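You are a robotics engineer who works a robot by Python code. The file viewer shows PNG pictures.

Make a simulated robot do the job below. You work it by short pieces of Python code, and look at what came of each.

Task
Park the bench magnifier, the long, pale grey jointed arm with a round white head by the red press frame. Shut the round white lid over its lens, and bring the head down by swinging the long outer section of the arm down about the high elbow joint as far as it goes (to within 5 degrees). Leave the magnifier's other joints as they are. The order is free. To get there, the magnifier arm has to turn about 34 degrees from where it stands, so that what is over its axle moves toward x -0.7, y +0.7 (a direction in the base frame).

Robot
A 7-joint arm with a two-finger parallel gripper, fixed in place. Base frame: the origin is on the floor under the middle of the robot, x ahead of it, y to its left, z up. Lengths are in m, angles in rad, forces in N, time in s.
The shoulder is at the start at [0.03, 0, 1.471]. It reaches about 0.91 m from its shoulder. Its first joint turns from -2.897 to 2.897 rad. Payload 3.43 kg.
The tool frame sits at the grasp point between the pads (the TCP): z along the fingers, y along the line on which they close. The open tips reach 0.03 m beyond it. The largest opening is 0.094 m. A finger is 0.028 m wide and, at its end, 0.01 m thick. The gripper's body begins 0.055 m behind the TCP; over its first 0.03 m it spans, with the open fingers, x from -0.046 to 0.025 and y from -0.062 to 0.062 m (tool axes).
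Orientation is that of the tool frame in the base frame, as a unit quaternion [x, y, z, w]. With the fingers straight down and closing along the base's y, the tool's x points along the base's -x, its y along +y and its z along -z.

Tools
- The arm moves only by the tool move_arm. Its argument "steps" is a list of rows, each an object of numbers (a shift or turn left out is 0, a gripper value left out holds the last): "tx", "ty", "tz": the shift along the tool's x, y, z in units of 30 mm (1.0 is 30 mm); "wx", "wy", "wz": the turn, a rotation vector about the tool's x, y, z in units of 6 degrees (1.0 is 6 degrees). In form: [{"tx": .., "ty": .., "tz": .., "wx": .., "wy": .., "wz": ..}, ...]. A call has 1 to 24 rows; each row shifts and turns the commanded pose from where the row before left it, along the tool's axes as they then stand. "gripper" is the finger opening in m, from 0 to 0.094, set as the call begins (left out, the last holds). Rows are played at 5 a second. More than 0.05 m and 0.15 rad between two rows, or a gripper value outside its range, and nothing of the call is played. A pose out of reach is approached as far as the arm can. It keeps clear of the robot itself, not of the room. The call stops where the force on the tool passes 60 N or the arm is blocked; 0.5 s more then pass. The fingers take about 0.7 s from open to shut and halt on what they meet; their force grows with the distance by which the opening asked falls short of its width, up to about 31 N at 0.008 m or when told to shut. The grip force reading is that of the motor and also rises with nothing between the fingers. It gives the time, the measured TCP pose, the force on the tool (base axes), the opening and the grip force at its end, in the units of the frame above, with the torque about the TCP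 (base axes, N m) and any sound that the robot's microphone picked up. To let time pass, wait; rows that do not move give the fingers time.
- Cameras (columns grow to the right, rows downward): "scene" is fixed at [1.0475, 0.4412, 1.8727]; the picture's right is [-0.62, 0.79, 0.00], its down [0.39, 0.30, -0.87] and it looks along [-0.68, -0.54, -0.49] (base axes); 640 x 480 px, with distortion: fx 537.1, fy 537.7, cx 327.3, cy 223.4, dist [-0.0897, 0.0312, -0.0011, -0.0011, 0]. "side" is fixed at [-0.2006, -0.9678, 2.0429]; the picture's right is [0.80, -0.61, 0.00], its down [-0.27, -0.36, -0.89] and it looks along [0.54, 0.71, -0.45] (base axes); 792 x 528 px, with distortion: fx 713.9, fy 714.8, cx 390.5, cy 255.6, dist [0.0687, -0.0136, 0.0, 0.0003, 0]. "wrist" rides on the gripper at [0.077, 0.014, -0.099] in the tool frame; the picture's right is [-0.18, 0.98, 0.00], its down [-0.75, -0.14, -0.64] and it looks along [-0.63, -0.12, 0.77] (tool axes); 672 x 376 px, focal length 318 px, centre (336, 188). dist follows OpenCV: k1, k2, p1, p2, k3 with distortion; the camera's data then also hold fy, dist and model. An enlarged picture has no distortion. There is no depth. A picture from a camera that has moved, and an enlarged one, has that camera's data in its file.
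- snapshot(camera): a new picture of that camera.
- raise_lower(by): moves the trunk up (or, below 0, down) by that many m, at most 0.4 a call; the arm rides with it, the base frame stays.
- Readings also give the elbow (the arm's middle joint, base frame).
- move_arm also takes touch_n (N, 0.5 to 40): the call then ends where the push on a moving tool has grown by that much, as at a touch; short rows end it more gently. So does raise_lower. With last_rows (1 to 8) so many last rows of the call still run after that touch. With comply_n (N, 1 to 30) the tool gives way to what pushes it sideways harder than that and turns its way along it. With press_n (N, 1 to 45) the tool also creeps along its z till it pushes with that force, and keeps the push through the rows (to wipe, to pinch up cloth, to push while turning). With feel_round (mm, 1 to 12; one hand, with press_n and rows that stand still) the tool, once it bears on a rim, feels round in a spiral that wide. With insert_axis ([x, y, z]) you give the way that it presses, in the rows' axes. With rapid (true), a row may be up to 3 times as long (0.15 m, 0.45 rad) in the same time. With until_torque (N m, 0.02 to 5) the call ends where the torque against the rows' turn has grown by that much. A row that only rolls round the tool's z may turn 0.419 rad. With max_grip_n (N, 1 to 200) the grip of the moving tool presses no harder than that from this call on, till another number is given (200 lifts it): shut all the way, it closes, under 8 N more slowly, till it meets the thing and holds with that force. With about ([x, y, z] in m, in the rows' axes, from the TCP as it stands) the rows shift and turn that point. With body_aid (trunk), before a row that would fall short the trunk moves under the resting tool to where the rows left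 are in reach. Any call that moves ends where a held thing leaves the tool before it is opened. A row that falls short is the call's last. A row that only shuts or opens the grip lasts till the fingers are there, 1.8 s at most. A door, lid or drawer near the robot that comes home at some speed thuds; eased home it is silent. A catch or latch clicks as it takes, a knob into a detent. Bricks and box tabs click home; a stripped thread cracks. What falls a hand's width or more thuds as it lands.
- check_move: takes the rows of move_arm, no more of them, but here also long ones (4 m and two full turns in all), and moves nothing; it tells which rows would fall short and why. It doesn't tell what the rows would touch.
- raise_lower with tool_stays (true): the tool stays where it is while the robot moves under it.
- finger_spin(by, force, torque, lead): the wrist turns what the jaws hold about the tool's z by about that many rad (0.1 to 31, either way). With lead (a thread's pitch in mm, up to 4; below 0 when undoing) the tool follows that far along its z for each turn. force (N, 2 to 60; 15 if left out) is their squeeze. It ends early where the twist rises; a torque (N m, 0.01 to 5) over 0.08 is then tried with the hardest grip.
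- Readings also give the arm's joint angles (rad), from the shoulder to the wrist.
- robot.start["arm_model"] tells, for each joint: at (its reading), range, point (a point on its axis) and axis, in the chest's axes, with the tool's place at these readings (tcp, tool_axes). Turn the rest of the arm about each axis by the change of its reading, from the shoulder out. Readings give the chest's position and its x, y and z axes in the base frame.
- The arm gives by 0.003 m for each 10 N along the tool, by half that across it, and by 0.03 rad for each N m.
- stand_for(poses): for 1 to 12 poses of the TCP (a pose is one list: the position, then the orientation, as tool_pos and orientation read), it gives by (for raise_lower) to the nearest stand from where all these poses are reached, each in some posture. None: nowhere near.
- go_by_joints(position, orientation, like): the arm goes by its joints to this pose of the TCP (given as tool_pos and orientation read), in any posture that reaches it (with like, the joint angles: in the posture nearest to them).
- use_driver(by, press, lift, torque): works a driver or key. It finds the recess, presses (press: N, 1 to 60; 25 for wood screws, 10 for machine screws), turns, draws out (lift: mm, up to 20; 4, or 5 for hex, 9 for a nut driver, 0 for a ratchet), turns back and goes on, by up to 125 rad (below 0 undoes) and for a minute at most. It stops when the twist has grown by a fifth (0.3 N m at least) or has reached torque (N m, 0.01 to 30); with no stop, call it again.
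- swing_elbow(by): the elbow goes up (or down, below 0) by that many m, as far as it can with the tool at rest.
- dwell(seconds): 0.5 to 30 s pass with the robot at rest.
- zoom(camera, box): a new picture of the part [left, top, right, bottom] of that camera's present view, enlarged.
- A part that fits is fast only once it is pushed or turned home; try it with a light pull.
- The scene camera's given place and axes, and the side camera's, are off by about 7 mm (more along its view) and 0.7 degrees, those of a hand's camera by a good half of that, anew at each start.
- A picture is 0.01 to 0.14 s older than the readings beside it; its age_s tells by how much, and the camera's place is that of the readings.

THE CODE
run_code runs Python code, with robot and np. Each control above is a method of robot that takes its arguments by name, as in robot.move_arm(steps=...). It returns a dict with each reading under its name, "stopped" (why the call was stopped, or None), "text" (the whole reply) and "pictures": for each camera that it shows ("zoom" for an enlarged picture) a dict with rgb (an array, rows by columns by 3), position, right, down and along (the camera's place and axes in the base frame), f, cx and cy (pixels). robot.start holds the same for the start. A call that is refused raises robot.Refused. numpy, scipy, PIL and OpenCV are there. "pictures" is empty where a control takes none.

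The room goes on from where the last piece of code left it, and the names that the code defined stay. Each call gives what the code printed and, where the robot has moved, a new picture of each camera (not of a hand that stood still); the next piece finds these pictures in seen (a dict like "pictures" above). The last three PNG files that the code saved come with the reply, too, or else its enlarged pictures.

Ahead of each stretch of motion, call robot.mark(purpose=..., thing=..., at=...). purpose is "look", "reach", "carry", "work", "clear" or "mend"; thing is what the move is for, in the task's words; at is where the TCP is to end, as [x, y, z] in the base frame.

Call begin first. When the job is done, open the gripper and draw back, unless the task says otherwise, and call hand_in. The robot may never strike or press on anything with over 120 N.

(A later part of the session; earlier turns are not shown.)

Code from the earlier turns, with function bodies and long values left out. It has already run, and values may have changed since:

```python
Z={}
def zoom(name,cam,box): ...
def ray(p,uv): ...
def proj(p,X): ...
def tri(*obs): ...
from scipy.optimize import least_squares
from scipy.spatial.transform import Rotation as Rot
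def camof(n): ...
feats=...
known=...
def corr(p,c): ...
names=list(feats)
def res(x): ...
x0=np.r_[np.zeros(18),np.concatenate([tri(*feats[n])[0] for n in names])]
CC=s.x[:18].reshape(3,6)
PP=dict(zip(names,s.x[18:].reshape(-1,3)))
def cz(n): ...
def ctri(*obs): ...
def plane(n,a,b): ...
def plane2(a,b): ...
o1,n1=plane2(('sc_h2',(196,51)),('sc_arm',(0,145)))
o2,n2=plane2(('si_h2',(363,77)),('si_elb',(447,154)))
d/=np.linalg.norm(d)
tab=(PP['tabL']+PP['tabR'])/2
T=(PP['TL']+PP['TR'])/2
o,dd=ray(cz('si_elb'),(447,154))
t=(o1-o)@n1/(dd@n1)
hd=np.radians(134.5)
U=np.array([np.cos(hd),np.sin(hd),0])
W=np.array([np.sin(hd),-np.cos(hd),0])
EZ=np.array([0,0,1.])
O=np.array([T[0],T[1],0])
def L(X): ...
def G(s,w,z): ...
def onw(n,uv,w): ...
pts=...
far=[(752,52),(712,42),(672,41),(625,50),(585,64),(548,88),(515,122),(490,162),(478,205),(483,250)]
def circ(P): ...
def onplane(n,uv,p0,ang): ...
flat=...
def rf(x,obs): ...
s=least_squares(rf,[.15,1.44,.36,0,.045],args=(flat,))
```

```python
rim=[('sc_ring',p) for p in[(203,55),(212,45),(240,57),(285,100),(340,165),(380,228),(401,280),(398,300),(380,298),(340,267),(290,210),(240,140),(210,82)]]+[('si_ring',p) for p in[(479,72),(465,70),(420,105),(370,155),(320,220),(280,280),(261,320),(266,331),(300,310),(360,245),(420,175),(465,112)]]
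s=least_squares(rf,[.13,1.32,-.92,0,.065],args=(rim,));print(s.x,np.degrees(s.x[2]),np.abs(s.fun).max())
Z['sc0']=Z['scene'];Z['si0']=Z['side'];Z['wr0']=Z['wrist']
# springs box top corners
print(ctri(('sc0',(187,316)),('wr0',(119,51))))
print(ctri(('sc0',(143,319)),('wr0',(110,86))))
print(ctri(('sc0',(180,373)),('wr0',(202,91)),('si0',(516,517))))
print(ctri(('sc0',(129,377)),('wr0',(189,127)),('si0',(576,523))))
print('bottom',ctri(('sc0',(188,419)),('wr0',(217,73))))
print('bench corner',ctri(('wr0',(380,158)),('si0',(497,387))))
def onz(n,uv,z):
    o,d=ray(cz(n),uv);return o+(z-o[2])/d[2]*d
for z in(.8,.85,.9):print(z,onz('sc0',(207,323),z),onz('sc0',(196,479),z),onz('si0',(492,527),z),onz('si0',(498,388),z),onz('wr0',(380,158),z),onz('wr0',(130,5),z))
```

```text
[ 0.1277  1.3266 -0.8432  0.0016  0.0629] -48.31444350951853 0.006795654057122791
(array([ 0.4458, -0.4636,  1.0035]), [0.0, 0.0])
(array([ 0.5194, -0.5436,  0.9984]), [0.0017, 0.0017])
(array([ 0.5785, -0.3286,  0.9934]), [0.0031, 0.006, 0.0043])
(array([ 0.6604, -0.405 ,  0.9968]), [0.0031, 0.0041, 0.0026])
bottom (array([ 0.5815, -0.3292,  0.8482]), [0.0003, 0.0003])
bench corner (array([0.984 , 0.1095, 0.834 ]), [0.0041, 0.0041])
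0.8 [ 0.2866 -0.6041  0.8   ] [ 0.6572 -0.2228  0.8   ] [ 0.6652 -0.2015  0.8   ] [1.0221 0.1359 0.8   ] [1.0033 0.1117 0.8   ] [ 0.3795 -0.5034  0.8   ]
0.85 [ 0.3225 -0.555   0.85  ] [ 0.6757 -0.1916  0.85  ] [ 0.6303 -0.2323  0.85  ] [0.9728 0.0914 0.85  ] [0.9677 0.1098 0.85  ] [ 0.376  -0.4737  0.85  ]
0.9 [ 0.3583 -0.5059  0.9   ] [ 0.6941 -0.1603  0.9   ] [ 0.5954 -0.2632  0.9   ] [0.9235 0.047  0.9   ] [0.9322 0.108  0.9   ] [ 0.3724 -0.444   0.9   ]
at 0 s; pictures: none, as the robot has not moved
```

```python
def circ3(x,n=720):
    e=np.cos(x[2])*U+np.sin(x[2])*EZ;a=np.linspace(0,2*np.pi,n)
    return G(x[0],x[3],x[1])+x[4]*(np.outer(np.cos(a),e)+np.outer(np.sin(a),W))
def rp(x,obs):
    C=circ3(x);pr={n:proj(cz(n),C) for n in set(o[0] for o in obs)};r=[]
    for n,uv in obs:
        p=pr[n];i=np.argmin(((p[:-1]-uv)**2).sum(1));t=p[i+1]-p[i];t/=np.linalg.norm(t);d=np.array(uv)-p[i];r.append(t[0]*d[1]-t[1]*d[0])
    return r
s=least_squares(rp,[.128,1.325,-.9,0,.065],args=(rim,));print(s.x,np.degrees(s.x[2]),np.abs(s.fun).max());RIM=s.x
s=least_squares(rp,[.155,1.44,.38,0,.05],args=(flat,));print(s.x,np.degrees(s.x[2]),np.abs(s.fun).max());LID=s.x
```

```text
[ 0.1279  1.326  -0.8453  0.0004  0.0619] -48.430752335800044 4.0025882550783045
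[0.1557 1.4424 0.3762 0.0007 0.0494] 21.557011529555687 3.586762795313371
at 0 s; pictures: none, as the robot has not moved
```

```python
def Rphi(phi):
    p=np.radians(phi);z=-(np.sin(p)*U+np.cos(p)*EZ);x=np.cos(p)*U-np.sin(p)*EZ
    return Rot.from_matrix(np.array([x,W,z]).T)
H=np.array([.0706,1.4005])
def lidpose(al,phi,gap=0,r=.123):
    a=np.radians(al);p=np.radians(phi)
    tip=H+r*np.array([np.cos(a),np.sin(a)])+(.0076+gap+.013*abs(np.sin(p+a)))*np.array([-np.sin(a),np.cos(a)])
    t=tip+.03*np.array([np.sin(p),np.cos(p)])
    return G(t[0],0,t[1]),Rphi(phi)
E=np.array([-.722,1.548])
def armpose(th,up=0,w=0):
    # th: swing in degrees; bar top at s=-0.08 is z=1.4944; tips 0.019 under it
    p0=np.radians(7.2);t=np.array([-.08,1.4944])+(.011+up)*np.array([np.sin(p0),np.cos(p0)])-E
    a=-np.radians(th);t=E+np.array([[np.cos(a),-np.sin(a)],[np.sin(a),np.cos(a)]])@t
    return G(t[0],w,t[1]),Rphi(7.2+th)
def rows(start,poses):
    out=[];p,R=start
    for q,S in poses:
        t=R.inv().apply(q-p)/.03;w=(R.inv()*S).as_rotvec()/np.radians(6)
        out.append(dict(zip(('tx','ty','tz','wx','wy','wz'),map(float,np.r_[t,w]))));p,R=q,S
    return out
def lerp(a,b,n,ease=True):
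    out=[];rv=(a[1].inv()*b[1]).as_rotvec()
    for i in range(1,n+1):
        t=i/n
        if ease:t=.5*t+.5*(3*t*t-2*t**3)
        out.append((a[0]+t*(b[0]-a[0]),a[1]*Rot.from_rotvec(t*rv)))
    return out
def pose(r): return np.array(r['tool_pos']),Rot.from_quat(r['orientation'])
def show(r):
    print(r['text']);F=np.array(r['wrist_force']);print('local',L(r['tool_pos']),'F tool',pose(r)[1].inv().apply(F))
cur=pose(robot.start)
print(np.linalg.det(Rphi(0).as_matrix()),Rphi(0).as_matrix())
plan=[lidpose(21.6,0,.02),lidpose(0,8),lidpose(-25,17),lidpose(-48.4,25),lidpose(-48.4,25,.04),(G(.12,0,1.55),Rphi(12)),armpose(0,.05),armpose(0),armpose(12),armpose(24),armpose(36),armpose(36,.1)]
print(robot.check_move(steps=rows(cur,plan))['text'])
for p in plan: print(p[0])
```

```text
1.0 [[-0.7009  0.7133  0.    ]
 [ 0.7133  0.7009  0.    ]
 [ 0.      0.     -1.    ]]
every row is in reach
[0.3505 0.1423 1.5059]
[0.3331 0.1599 1.4396]
[0.3352 0.1578 1.3857]
[0.3495 0.1433 1.3442]
[0.3285 0.1646 1.3707]
[0.3876 0.1044 1.55  ]
[ 0.5225 -0.0327  1.5549]
[ 0.5269 -0.0372  1.5053]
[ 0.5429 -0.0536  1.3725]
[ 0.578  -0.0893  1.2473]
[ 0.6306 -0.1428  1.1353]
[ 0.5826 -0.0939  1.2082]
at 0 s; pictures: scene, wrist, side
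```

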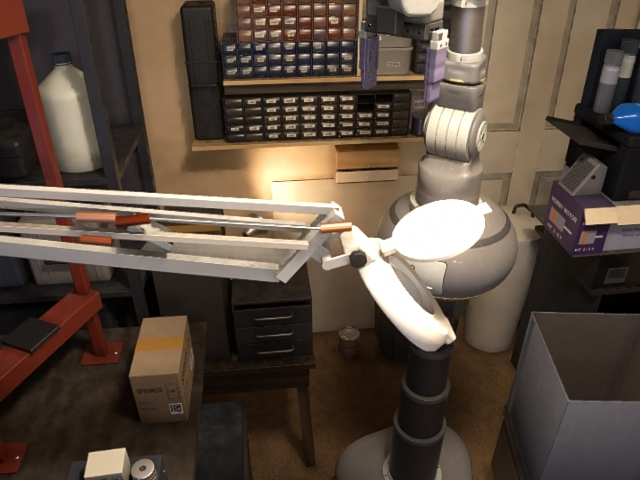

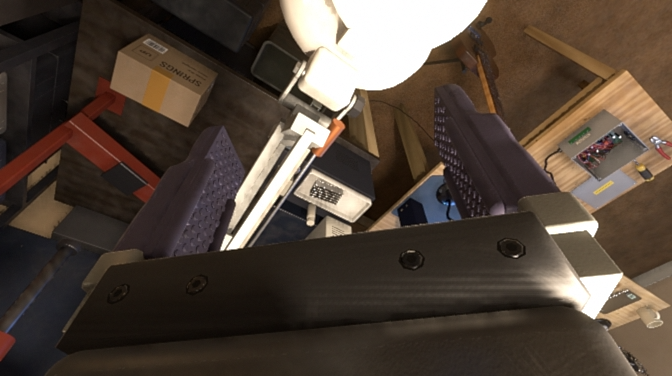

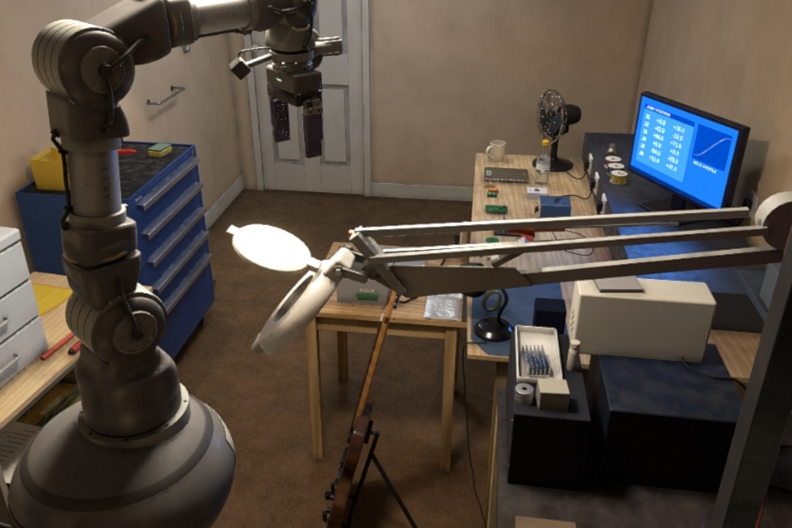

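```python
tg=lidpose(21.6,0,.012)
robot.mark(purpose='reach',thing='round white lid',at=tg[0].tolist())
r=robot.move_arm(steps=rows(cur,lerp(cur,tg,10)),gripper=.036);cur=tg;show(r);print(tg[0],tg[1].as_quat())
zoom('sc_a','scene',[290,130,530,360]);zoom('si_a','side',[190,150,450,370])
```

```text
time_s: 2.6
tool_pos: [0.348, 0.146, 1.4983]
orientation: [0.385, 0.923, 0.001, 0.0]
wrist_force: [-0.2, 0.1, 0.1]
moment: [0.0, 0.03, -0.03]
finger_gap: 0.0363
gripper_force: 0.1
joint angles: [-0.216, 0.002, 0.213, 2.077, -0.002, 1.063, 1.22]
elbow: [0.062, 0.0204, 1.8362]
joints allow a turn about the tool's z of: [1.745, -4.189]
trunk travel left (down, up): [-0.481, 0.109]
chest position: [-0.0001, 0.0003, 1.4707]
chest axes: [[1.0, 0.0, 0.0], [0.0, 1.0, 0.0], [0.0, 0.0, 1.0]]
local [0.1774 0.0008 1.4983] F tool [ 0.2119 -0.0716 -0.1   ]
[0.3484 0.1444 1.4985] [ 0.3867  0.9222  0.     -0.    ]
sc_a (480, 640, 3) {'position': array([1.0475, 0.4412, 1.8727]), 'right': array([-0.6171,  0.7869,  0.    ]), 'down': array([ 0.3886,  0.3048, -0.8696]), 'along': array([-0.6842, -0.5366, -0.4938]), 'f': 1102.5, 'cx': 146.1, 'cy': 194.1, 'age_s': 0.093}
si_a (524, 792, 3) {'position': array([-0.2006, -0.9678,  2.0429]), 'right': array([ 0.796 , -0.6053,  0.    ]), 'down': array([-0.2727, -0.3587, -0.8927]), 'along': array([ 0.5404,  0.7106, -0.4506]), 'f': 1704.9, 'cx': 563.0, 'cy': 251.3, 'age_s': 0.074}
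at 3 s; pictures: scene, wrist, side, sc_a.png, si_a.png
```

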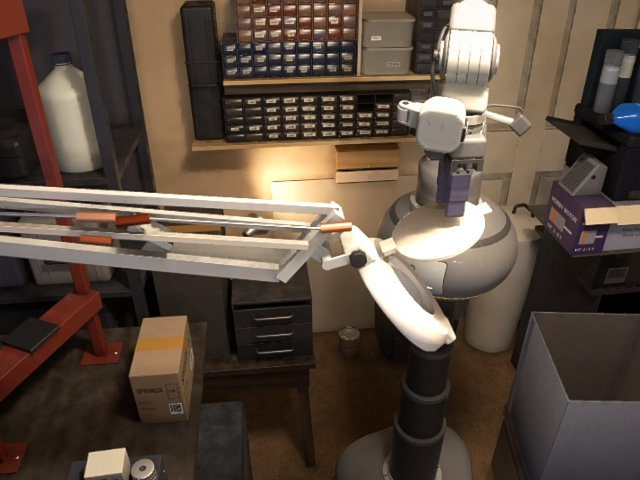

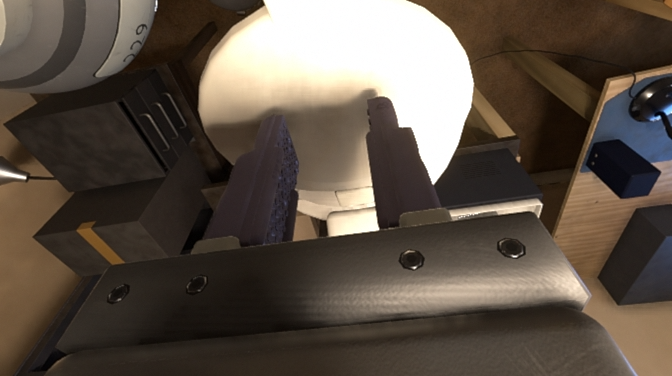

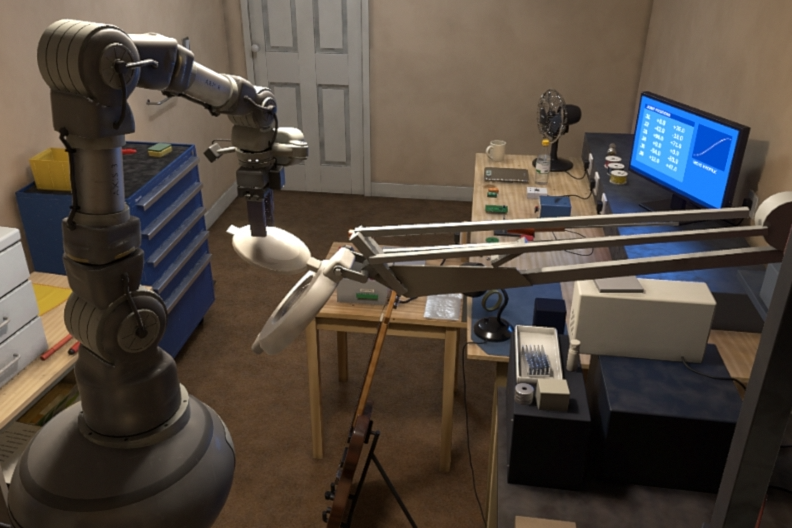

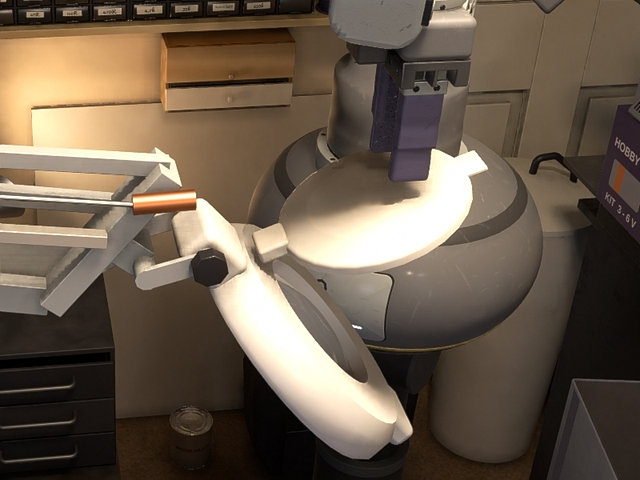

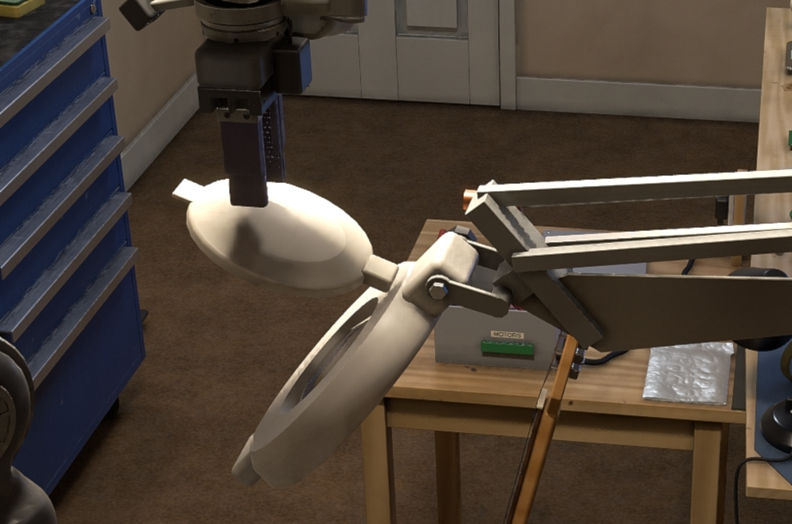

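```python
phi_of=lambda al:(21.6-al)/70*27
ps=[lidpose(21.6,0,.004)]+[lidpose(a,phi_of(a)) for a in np.linspace(20,-38,20)]
robot.mark(purpose='work',thing='round white lid',at=lidpose(-48.4,27)[0].tolist())
r=robot.move_arm(steps=rows(cur,ps),touch_n=6);show(r);print(ps[-1][0])
cur=ps[-1] if not r['stopped'] else pose(r)
zoom('sc_b','scene',[290,130,530,360]);zoom('si_b','side',[190,150,450,370])
```

```text
time_s: 8.9
tool_pos: [0.3402, 0.1523, 1.3607]
orientation: [0.378, 0.904, -0.077, 0.183]
wrist_force: [0.8, 0.0, -0.1]
moment: [0.01, 0.02, -0.01]
finger_gap: 0.0363
gripper_force: 0.1
joint angles: [-0.485, 0.239, 0.223, 2.356, -0.773, 0.677, 2.138]
elbow: [0.1358, 0.0641, 1.8176]
joints allow a turn about the tool's z of: [0.873, -5.585]
trunk travel left (down, up): [-0.481, 0.109]
chest position: [-0.0, 0.0003, 1.4707]
chest axes: [[1.0, 0.0, -0.0001], [0.0, 1.0, 0.0], [0.0001, 0.0, 1.0]]
local [ 0.1874 -0.0003  1.3607] F tool [-0.4787  0.5696  0.3103]
[0.3414 0.1515 1.361 ]
sc_b (480, 640, 3) {'position': array([1.0475, 0.4412, 1.8727]), 'right': array([-0.6171,  0.7869,  0.    ]), 'down': array([ 0.3886,  0.3048, -0.8696]), 'along': array([-0.6842, -0.5366, -0.4938]), 'f': 1102.5, 'cx': 146.1, 'cy': 194.1, 'age_s': 0.104}
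si_b (524, 792, 3) {'position': array([-0.2006, -0.9678,  2.0429]), 'right': array([ 0.796 , -0.6053,  0.    ]), 'down': array([-0.2727, -0.3587, -0.8927]), 'along': array([ 0.5404,  0.7106, -0.4506]), 'f': 1704.9, 'cx': 563.0, 'cy': 251.3, 'age_s': 0.085}
at 9 s; pictures: scene, wrist, side, sc_b.png, si_b.png
```

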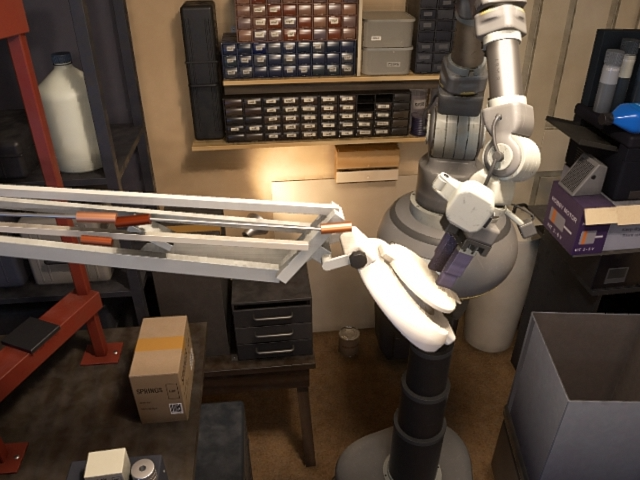

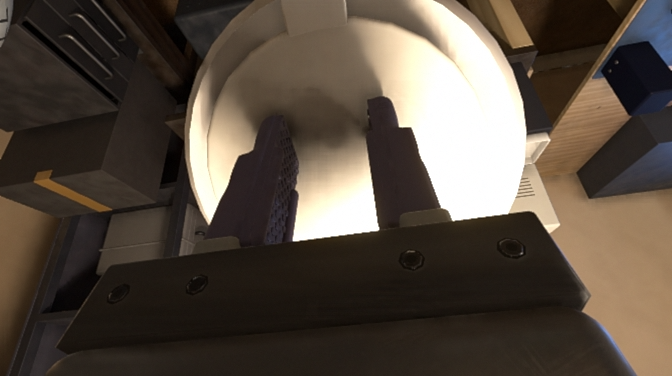

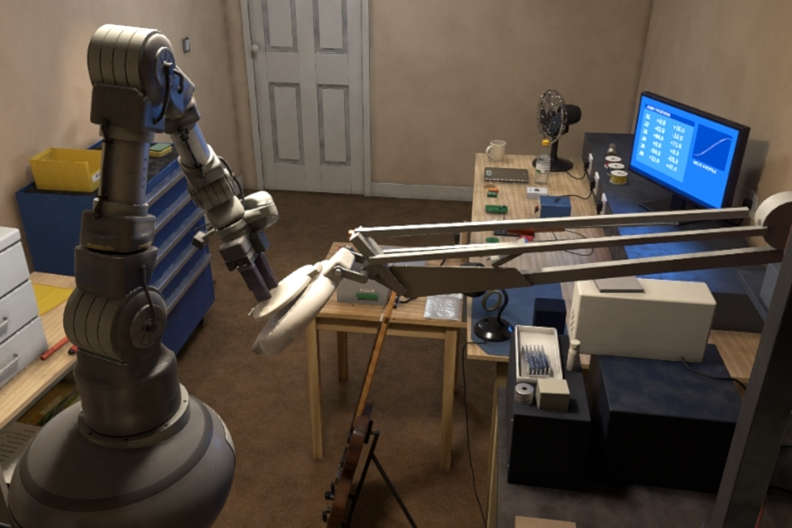

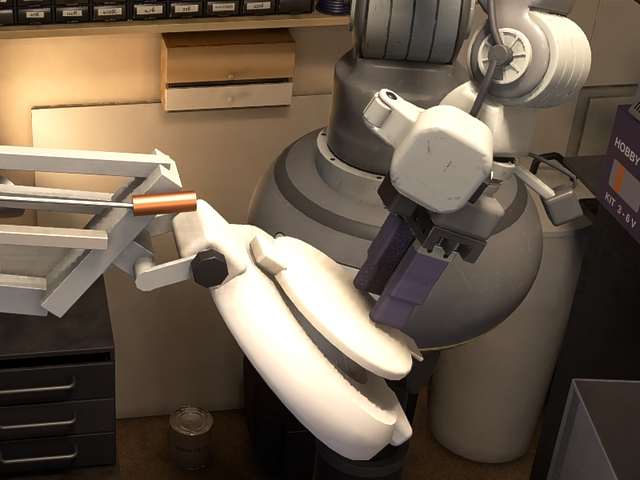

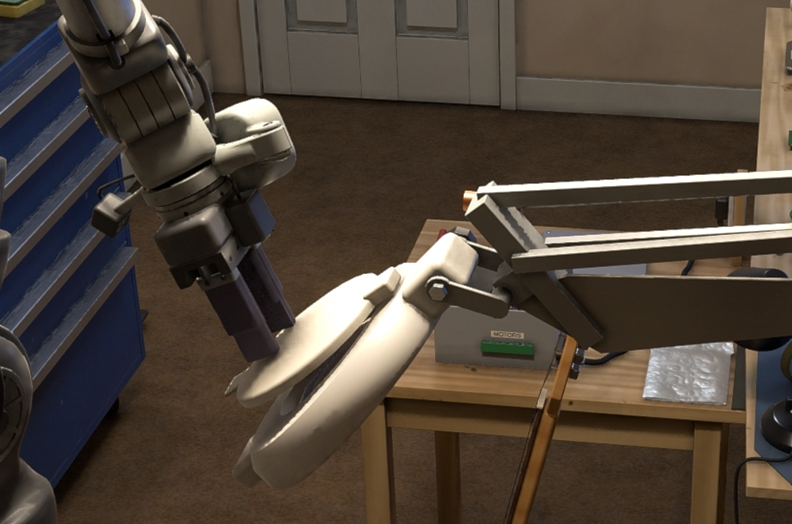

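```python
t=onw('sc_b',(424,359),.0145);t0=L(PP['tabR'])
print(t,np.degrees(np.arctan2(t[2]-H[1],t[0]-H[0])),np.degrees(np.arctan2(t0[2]-H[1],t0[0]-H[0])),np.hypot(t[2]-H[1],t[0]-H[0]),np.hypot(t0[2]-H[1],t0[0]-H[0]))
ps=[lidpose(a,23) for a in list(np.linspace(-39.5,-45.5,5))+list(np.linspace(-46.2,-52.5,12))]
r=robot.move_arm(steps=rows(cur,ps),touch_n=2.5);show(r);print(ps[-1][0])
cur=ps[-1] if not r['stopped'] else pose(r)
zoom('sc_c','scene',[290,130,530,360]);zoom('si_c','side',[190,150,450,370]);zoom('sc_ring2','scene',[350,245,480,355])
```

```text
[0.2155 0.0145 1.2886] -37.67881674530126 21.886372428082055 0.18307758299035523 0.1837620236991328
time_s: 12.2
tool_pos: [0.3495, 0.1444, 1.3437]
orientation: [0.378, 0.904, -0.078, 0.185]
wrist_force: [0.2, 0.4, 0.4]
moment: [0.01, 0.01, -0.02]
finger_gap: 0.0363
gripper_force: 0.1
joint angles: [-0.482, 0.29, 0.188, 2.361, -0.843, 0.627, 2.182]
elbow: [0.1493, 0.0715, 1.8101]
joints allow a turn about the tool's z of: [0.873, -5.585]
trunk travel left (down, up): [-0.481, 0.109]
chest position: [-0.0001, 0.0005, 1.4707]
chest axes: [[1.0, -0.0001, -0.0001], [0.0001, 1.0, -0.0001], [0.0001, 0.0001, 1.0]]
stopped in row 14: the force on the tool changed by as much as was asked; the commanded pose now lies on the row's line, as far along as the tool got
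local [0.1752 0.0008 1.3437] F tool [-0.0248  0.4228 -0.425 ]
[0.3538 0.1389 1.3391]
sc_c (480, 640, 3) {'position': array([1.0475, 0.4412, 1.8727]), 'right': array([-0.6171,  0.7869,  0.    ]), 'down': array([ 0.3886,  0.3048, -0.8696]), 'along': array([-0.6842, -0.5366, -0.4938]), 'f': 1102.5, 'cx': 146.1, 'cy': 194.1, 'age_s': 0.088}
si_c (524, 792, 3) {'position': array([-0.2006, -0.9678,  2.0429]), 'right': array([ 0.796 , -0.6053,  0.    ]), 'down': array([-0.2727, -0.3587, -0.8927]), 'along': array([ 0.5404,  0.7106, -0.4506]), 'f': 1704.9, 'cx': 563.0, 'cy': 251.3, 'age_s': 0.069}
sc_ring2 (480, 640, 3) {'position': array([1.0475, 0.4412, 1.8727]), 'right': array([-0.6171,  0.7869,  0.    ]), 'down': array([ 0.3886,  0.3048, -0.8696]), 'along': array([-0.6842, -0.5366, -0.4938]), 'f': 2306.6, 'cx': -61.5, 'cy': -92.7, 'age_s': 0.088}
at 12 s; pictures: scene, wrist, side, sc_c.png, si_c.png, sc_ring2.png
```

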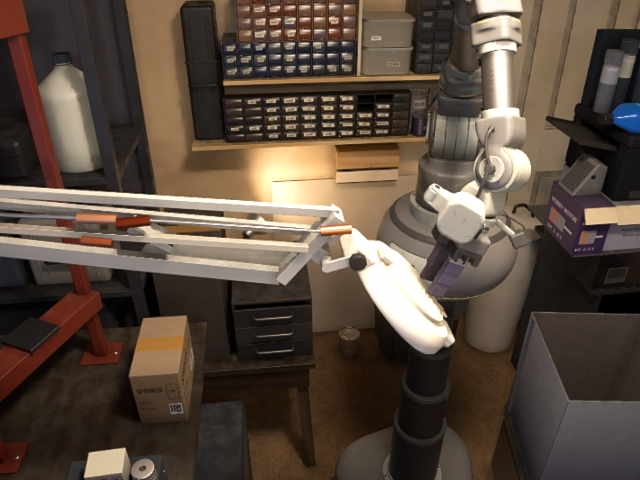

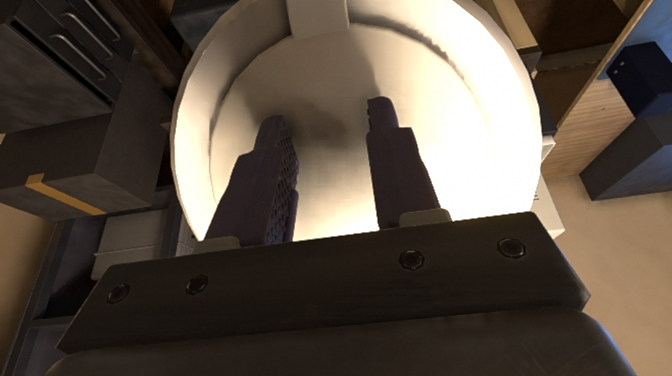

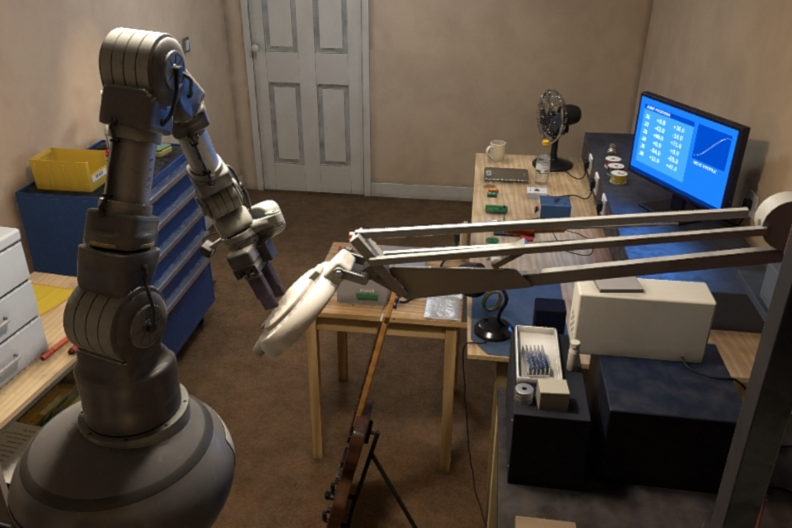

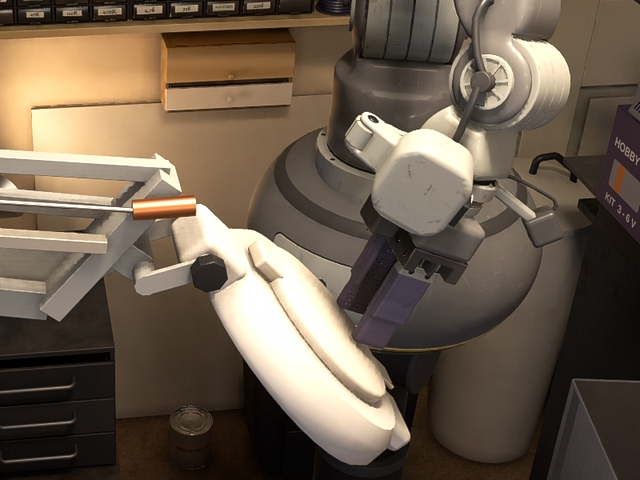

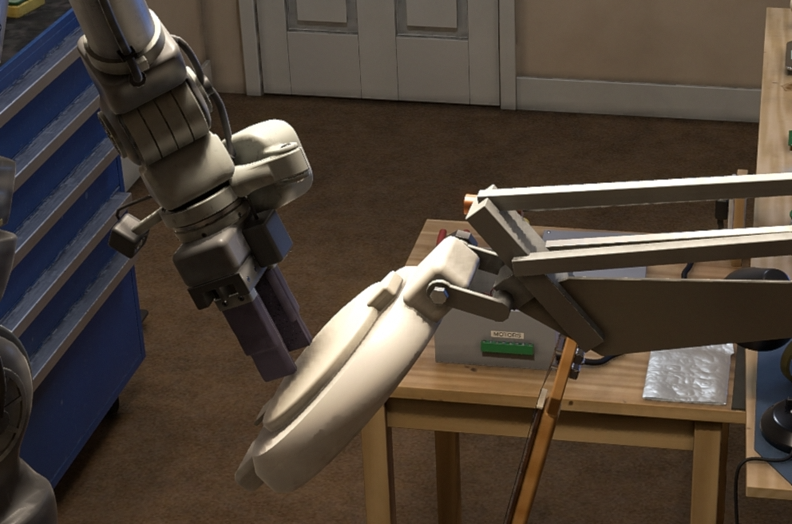

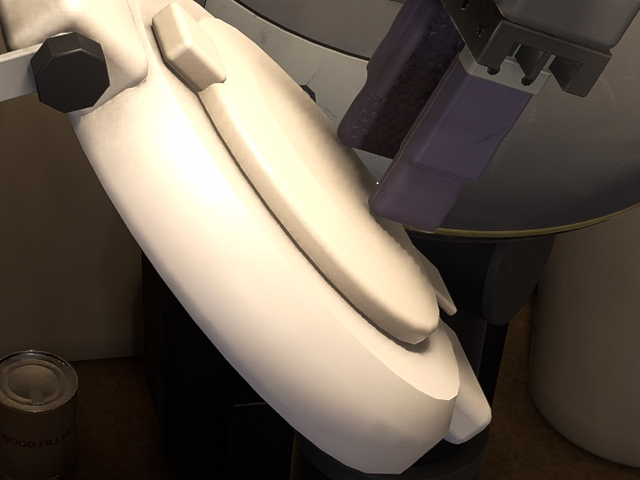

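```python
c=onw('sc_c',(196,206),.0254);c0=onw('sc_a',(196,200),.0254);print(c,c0)
th0=0.33
tg=armpose(th0)
a=L(cur[0])[[0,2]];b=L(tg[0])[[0,2]]
Bz=np.array([a,a+[.045,.10],[.09,1.62],b+[.012,.13],b])
from math import comb
tt=np.linspace(0,1,400);C=sum(comb(4,k)*np.outer((1-tt)**(4-k)*tt**k,Bz[k]) for k in range(5))
sl=np.r_[0,np.cumsum(np.linalg.norm(np.diff(C,axis=0),axis=1))];print(sl[-1])
n=18;ps=[]
for i in range(1,n+1):
    t=i/n;t=.25*t+.75*(3*t*t-2*t**3);q=[np.interp(t*sl[-1],sl,C[:,j]) for j in(0,1)]
    ps.append((G(q[0],0,q[1]),Rphi(23+(7.2+th0-23)*min(1,t/.85))))
for p in ps: print(L(p[0]+p[1].apply([0,0,.03])))
print(robot.check_move(steps=rows(cur,ps))['text'])
```

```text
[0.0165 0.0254 1.4567] [0.0164 0.0254 1.4618]
0.457294707517212
[ 0.1671 -0.      1.3248]
[ 0.1708 -0.      1.3393]
[0.1725 0.     1.3591]
[ 0.1702 -0.      1.3829]
[ 0.163  -0.      1.4094]
[0.1509 0.     1.4369]
[ 0.1339 -0.      1.4643]
[0.1126 0.     1.4901]
[0.0875 0.     1.5132]
[ 0.0592 -0.      1.5323]
[0.0286 0.     1.5456]
[-0.0028  0.      1.5512]
[-0.0323  0.      1.547 ]
[-0.0556 -0.      1.5332]
[-0.0706 -0.      1.5143]
[-0.0783  0.      1.4959]
[-0.0816 -0.      1.4812]
[-0.0828 -0.      1.4719]
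every row is in reach
at 12 s; pictures: scene, wrist, side
```

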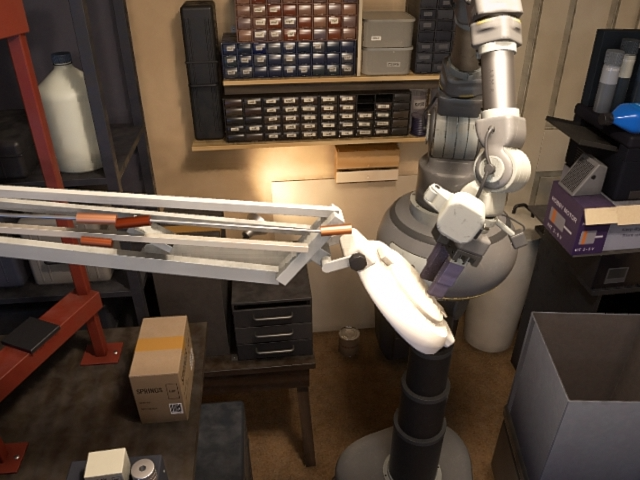

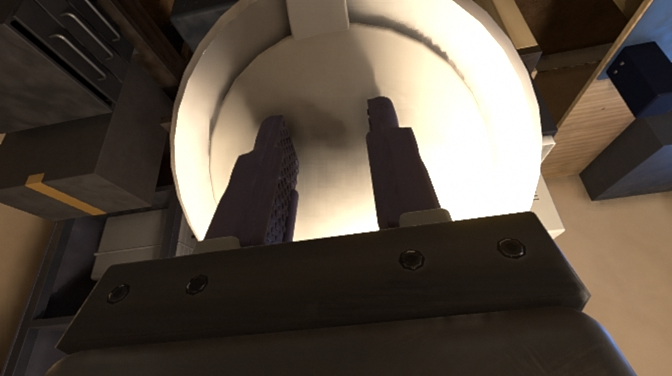

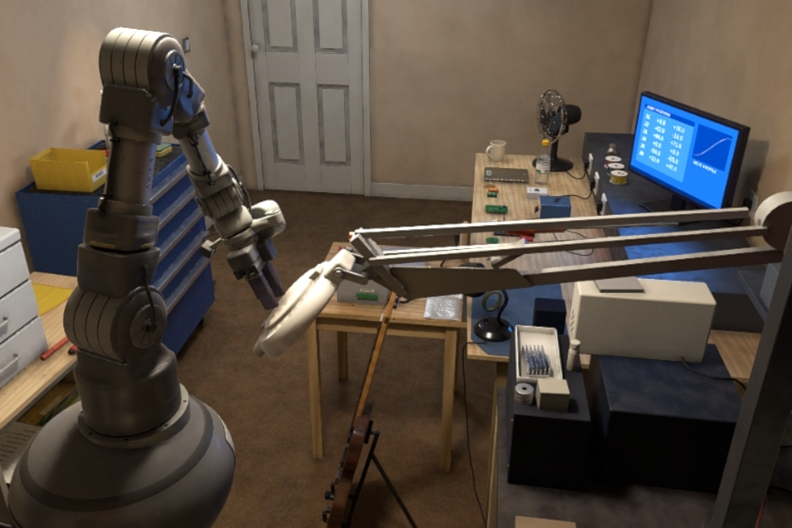

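```python
robot.mark(purpose='reach',thing='long outer section of the magnifier arm',at=tg[0].tolist())
r=robot.move_arm(steps=rows(cur,ps));show(r);print(ps[-1][0],ps[-1][1].as_quat())
cur=ps[-1] if not r['stopped'] else pose(r)
zoom('sc_d','scene',[220,140,400,275]);zoom('si_d','side',[320,170,490,290]);zoom('wr_d','wrist',[200,50,470,210])
```

```text
time_s: 16.4
tool_pos: [0.5267, -0.0402, 1.5004]
orientation: [0.385, 0.921, -0.025, 0.06]
wrist_force: [0.9, 0.3, 0.1]
moment: [0.02, 0.0, -0.05]
finger_gap: 0.0363
gripper_force: 0.0
joint angles: [0.01, 0.335, -0.044, 1.646, -0.084, 1.066, 0.778]
elbow: [0.1859, 0.0005, 1.8034]
joints allow a turn about the tool's z of: [3.142, -4.538]
trunk travel left (down, up): [-0.481, 0.109]
chest position: [0.0002, 0.0002, 1.4707]
chest axes: [[1.0, 0.0, -0.0003], [0.0, 1.0, 0.0001], [0.0003, -0.0001, 1.0]]
local [-0.0806 -0.0022  1.5004] F tool [-0.4282  0.8513 -0.0447]
[ 0.527  -0.0374  1.5016] [ 0.3859  0.9202 -0.0254  0.0606]
sc_d (480, 640, 3) {'position': array([1.0475, 0.4412, 1.8727]), 'right': array([-0.6171,  0.7869,  0.    ]), 'down': array([ 0.3886,  0.3048, -0.8696]), 'along': array([-0.6842, -0.5366, -0.4938]), 'f': 1900.8, 'cx': 381.4, 'cy': 296.3, 'age_s': 0.048}
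si_d (524, 792, 3) {'position': array([-0.2006, -0.9678,  2.0429]), 'right': array([ 0.796 , -0.6053,  0.    ]), 'down': array([-0.2727, -0.3587, -0.8927]), 'along': array([ 0.5404,  0.7106, -0.4506]), 'f': 3121.2, 'cx': 332.7, 'cy': 373.5, 'age_s': 0.095}
wr_d (376, 672, 3) {'position': array([0.4738, 0.0338, 1.5897]), 'right': array([0.8273, 0.561 , 0.027 ]), 'down': array([ 0.3641, -0.5723,  0.7348]), 'along': array([ 0.4278, -0.5981, -0.6777]), 'f': 747.3, 'cx': 338.4, 'cy': 324.3, 'age_s': 0.045}
at 16 s; pictures: scene, wrist, side, sc_d.png, si_d.png, wr_d.png
```

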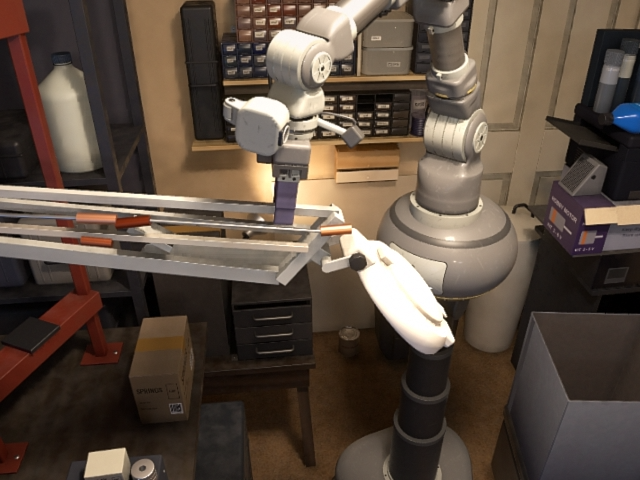

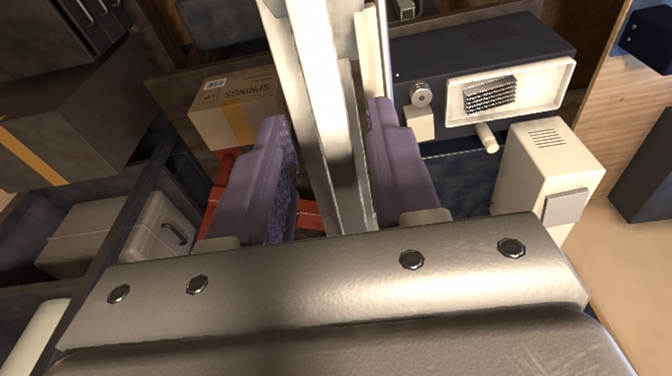

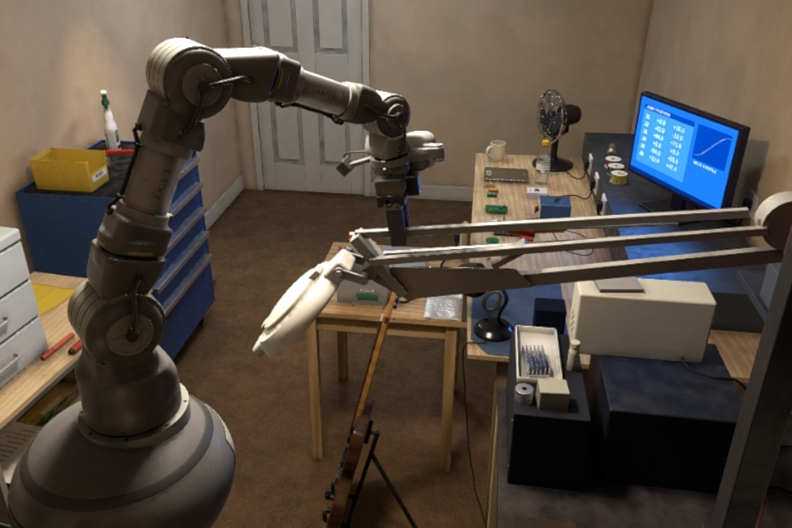

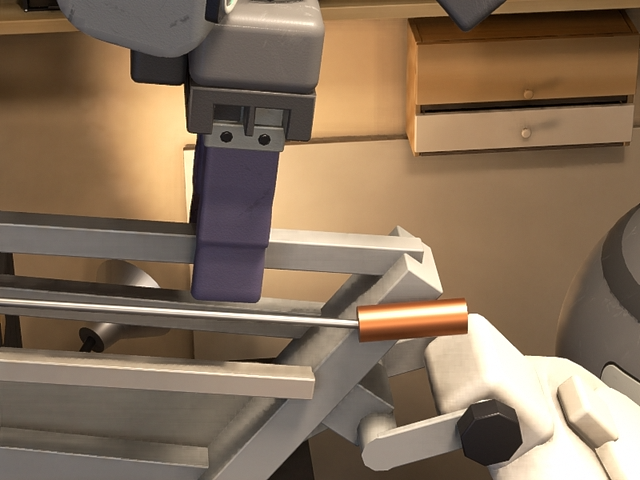

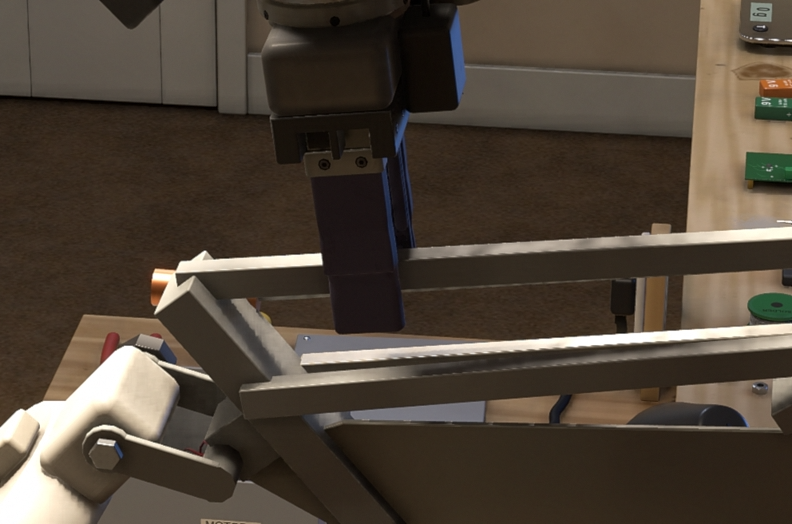

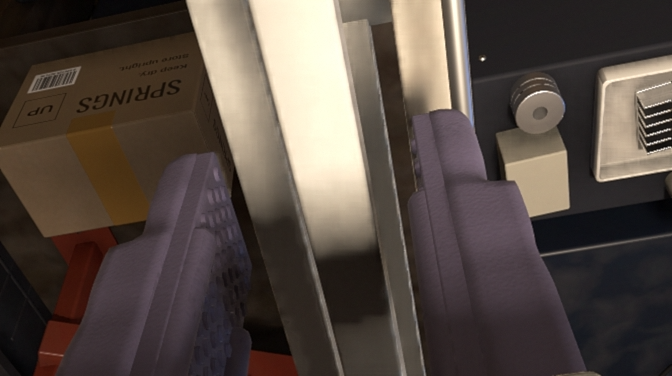

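```python
P,R=pose(r)
def intool(n,uv,z):
    o,d=ray(cz(n),uv);o=R.inv().apply(o-P);d=R.inv().apply(d);return o+(z-o[2])/d[2]*d
for uv in[(249,0),(318,270),(331,0),(381,270)]: print(uv,intool('wr_d',uv,.0105))
for uv in[(217,153),(411,116)]: print(uv,intool('wr_d',uv,.029))
```

```text
(249, 0) [ 0.0441 -0.0009  0.0105]
(318, 270) [-0.0035 -0.0008  0.0105]
(331, 0) [0.042  0.0104 0.0105]
(381, 270) [-0.0056  0.0104  0.0105]
(217, 153) [ 0.0135 -0.017   0.029 ]
(411, 116) [0.0141 0.0197 0.029 ]
at 16 s; pictures: none, as the robot has not moved
```

```python
wq=.0025
g=armpose(th0,w=wq)
r=robot.move_arm(steps=rows(cur,[g,g,g,g,g]),gripper=0.0,max_grip_n=18);cur=g;show(r)
assert not r['stopped'] and 0.006<r['finger_gap']<0.016
robot.mark(purpose='work',thing='long outer section of the magnifier arm',at=armpose(34,w=wq)[0].tolist())
def sweep(a,b,n):
    t=np.arange(1,n+1)/n;t=.4*t+.6*(3*t*t-2*t**3);return [armpose(a+(b-a)*x,w=wq) for x in t]
ps=sweep(th0,14,13)
r=robot.move_arm(steps=rows(cur,ps));show(r);print(ps[-1][0],ps[-1][1].as_quat())
cur=ps[-1] if not r['stopped'] else pose(r)
zoom('si_elb2','side',[690,185,792,270]);zoom('si_e','side',[250,230,520,440])
```

```text
time_s: 18.1
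tool_pos: [0.5296, -0.0375, 1.5]
orientation: [0.385, 0.921, -0.025, 0.06]
wrist_force: [-1.9, 0.3, -1.6]
mean force: [-0.21, 0.04, -0.03]
moment: [0.06, -0.04, -0.03]
finger_gap: 0.012
gripper_force: 18.9
joint angles: [0.005, 0.34, -0.044, 1.637, -0.084, 1.07, 0.784]
elbow: [0.1895, -0.0037, 1.8025]
joints allow a turn about the tool's z of: [3.142, -4.538]
trunk travel left (down, up): [-0.481, 0.109]
chest position: [-0.0, 0.0003, 1.4707]
chest axes: [[1.0, 0.0, -0.0002], [0.0, 1.0, 0.0], [0.0002, 0.0, 1.0]]
local [-0.0807  0.0018  1.5   ] F tool [ 1.7427 -1.1417  1.3855]
time_s: 21.1
tool_pos: [0.5495, -0.0559, 1.3523]
orientation: [0.38, 0.906, -0.071, 0.171]
wrist_force: [-1.6, 2.9, 1.8]
moment: [-0.04, -0.05, 0.02]
finger_gap: 0.012
gripper_force: 18.5
joint angles: [-0.15, 0.532, -0.202, 1.885, -0.339, 0.49, 1.063]
elbow: [0.2457, 0.0224, 1.763]
joints allow a turn about the tool's z of: [3.142, -4.712]
trunk travel left (down, up): [-0.481, 0.109]
chest position: [0.0008, 0.0005, 1.4709]
chest axes: [[1.0, 0.0, 0.0001], [0.0, 1.0, -0.0005], [-0.0001, 0.0005, 1.0]]
local [-0.1078  0.0031  1.3523] F tool [ 2.3162  0.8941 -2.8365]
[ 0.5493 -0.0565  1.3509] [ 0.3801  0.9065 -0.0711  0.1696]
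si_elb2 (524, 792, 3) {'position': array([-0.2006, -0.9678,  2.0429]), 'right': array([ 0.796 , -0.6053,  0.    ]), 'down': array([-0.2727, -0.3587, -0.8927]), 'along': array([ 0.5404,  0.7106, -0.4506]), 'f': 4458.0, 'cx': -1756.7, 'cy': 434.6, 'age_s': 0.093}
si_e (524, 792, 3) {'position': array([-0.2006, -0.9678,  2.0429]), 'right': array([ 0.796 , -0.6053,  0.    ]), 'down': array([-0.2727, -0.3587, -0.8927]), 'along': array([ 0.5404,  0.7106, -0.4506]), 'f': 1790.2, 'cx': 409.6, 'cy': 63.9, 'age_s': 0.093}
at 21 s; pictures: scene, wrist, side, si_elb2.png, si_e.png
```

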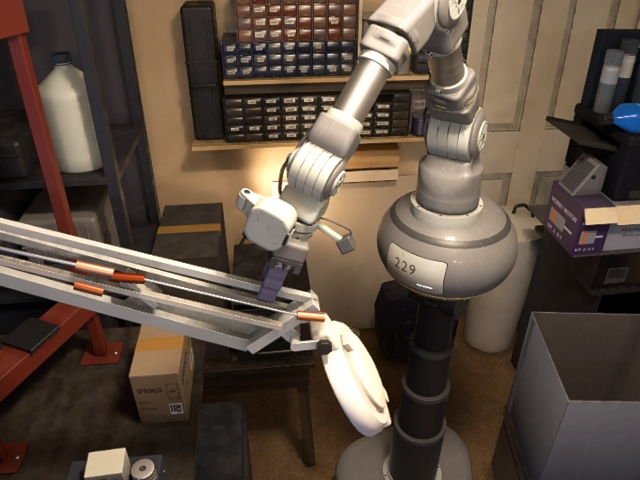

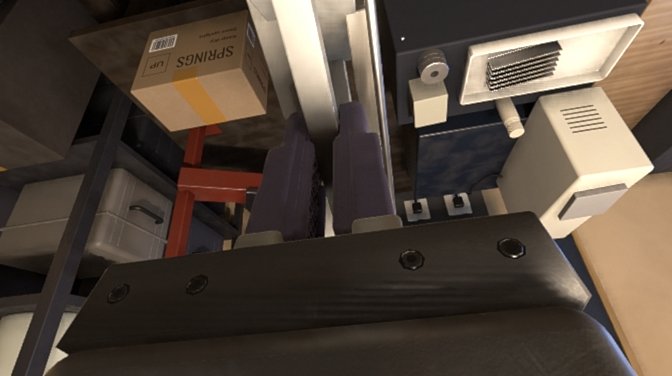

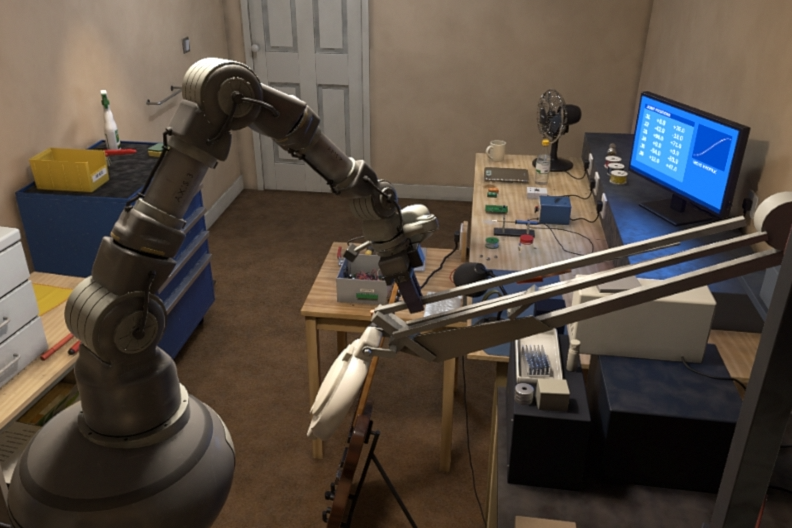

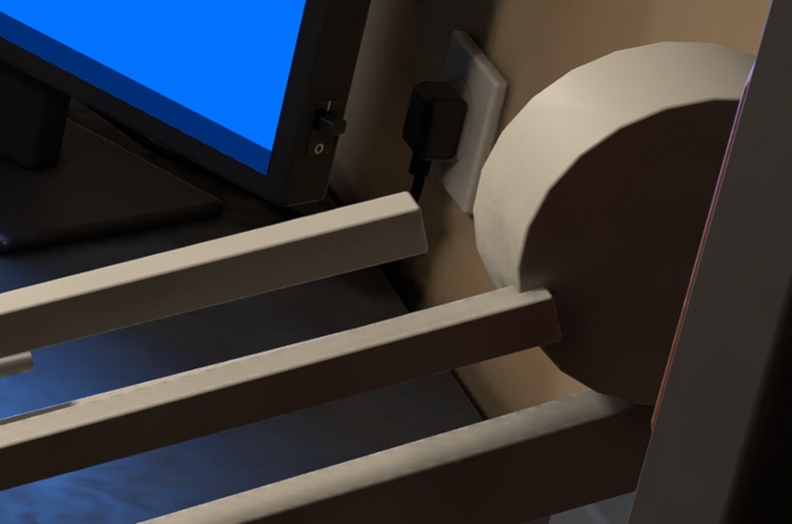

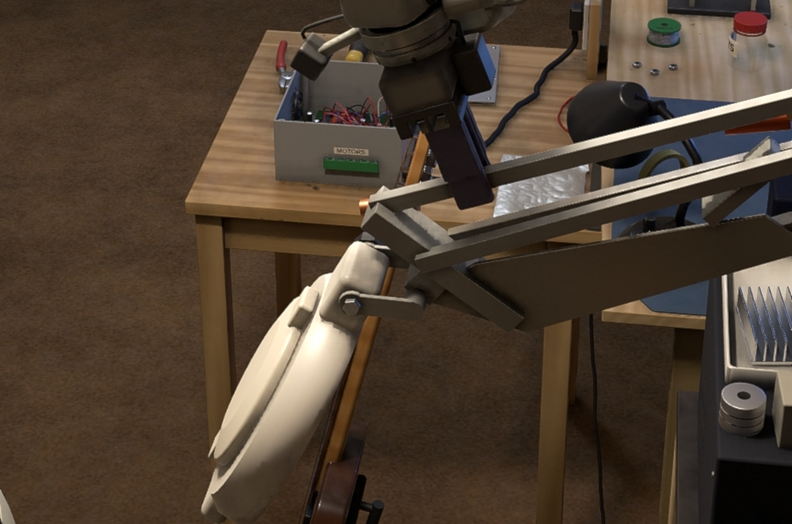

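```python
a0=onw('si_elb',(435,137),.006);a1=onw('si_elb2',(408,191),.006)
b0=onw('si_elb',(0,159),.006);b1=onw('si_elb2',(0,294),.006)
an=lambda a,b:np.degrees(np.arctan2((b-a)[2],(b-a)[0]))
d=np.radians(an(a1,b1)-an(a0,b0));print(an(a0,b0),an(a1,b1))
M=np.array([[np.cos(d),-np.sin(d)],[np.sin(d),np.cos(d)]]);print('axle',np.linalg.solve(np.eye(2)-M,a1[[0,2]]-M@a0[[0,2]]))
# guitar neck: plane from the wrist view, rays from the side view
o1,n1=plane('wr1',(562,105),(592,210))
for uv in[(362,410),(392,305),(398,290)]:
    o,dd=ray(cz('si0'),uv);X=o+((o1-o)@n1/(dd@n1))*dd;print(X,L(X))
print(robot.check_move(steps=rows(cur,sweep(14,38,20)))['text'])
```

```text
-7.0536902849730625 -20.78941687123972
axle [-0.7217  1.5445]
[0.8531 0.5605 0.5293] [0.1191 0.6516 0.5293]
[0.9201 0.4903 0.9354] [0.022  0.6502 0.9354]
[0.9393 0.4863 0.9821] [0.0057 0.6611 0.9821]
every row is in reach
at 21 s; pictures: scene, wrist, side
```

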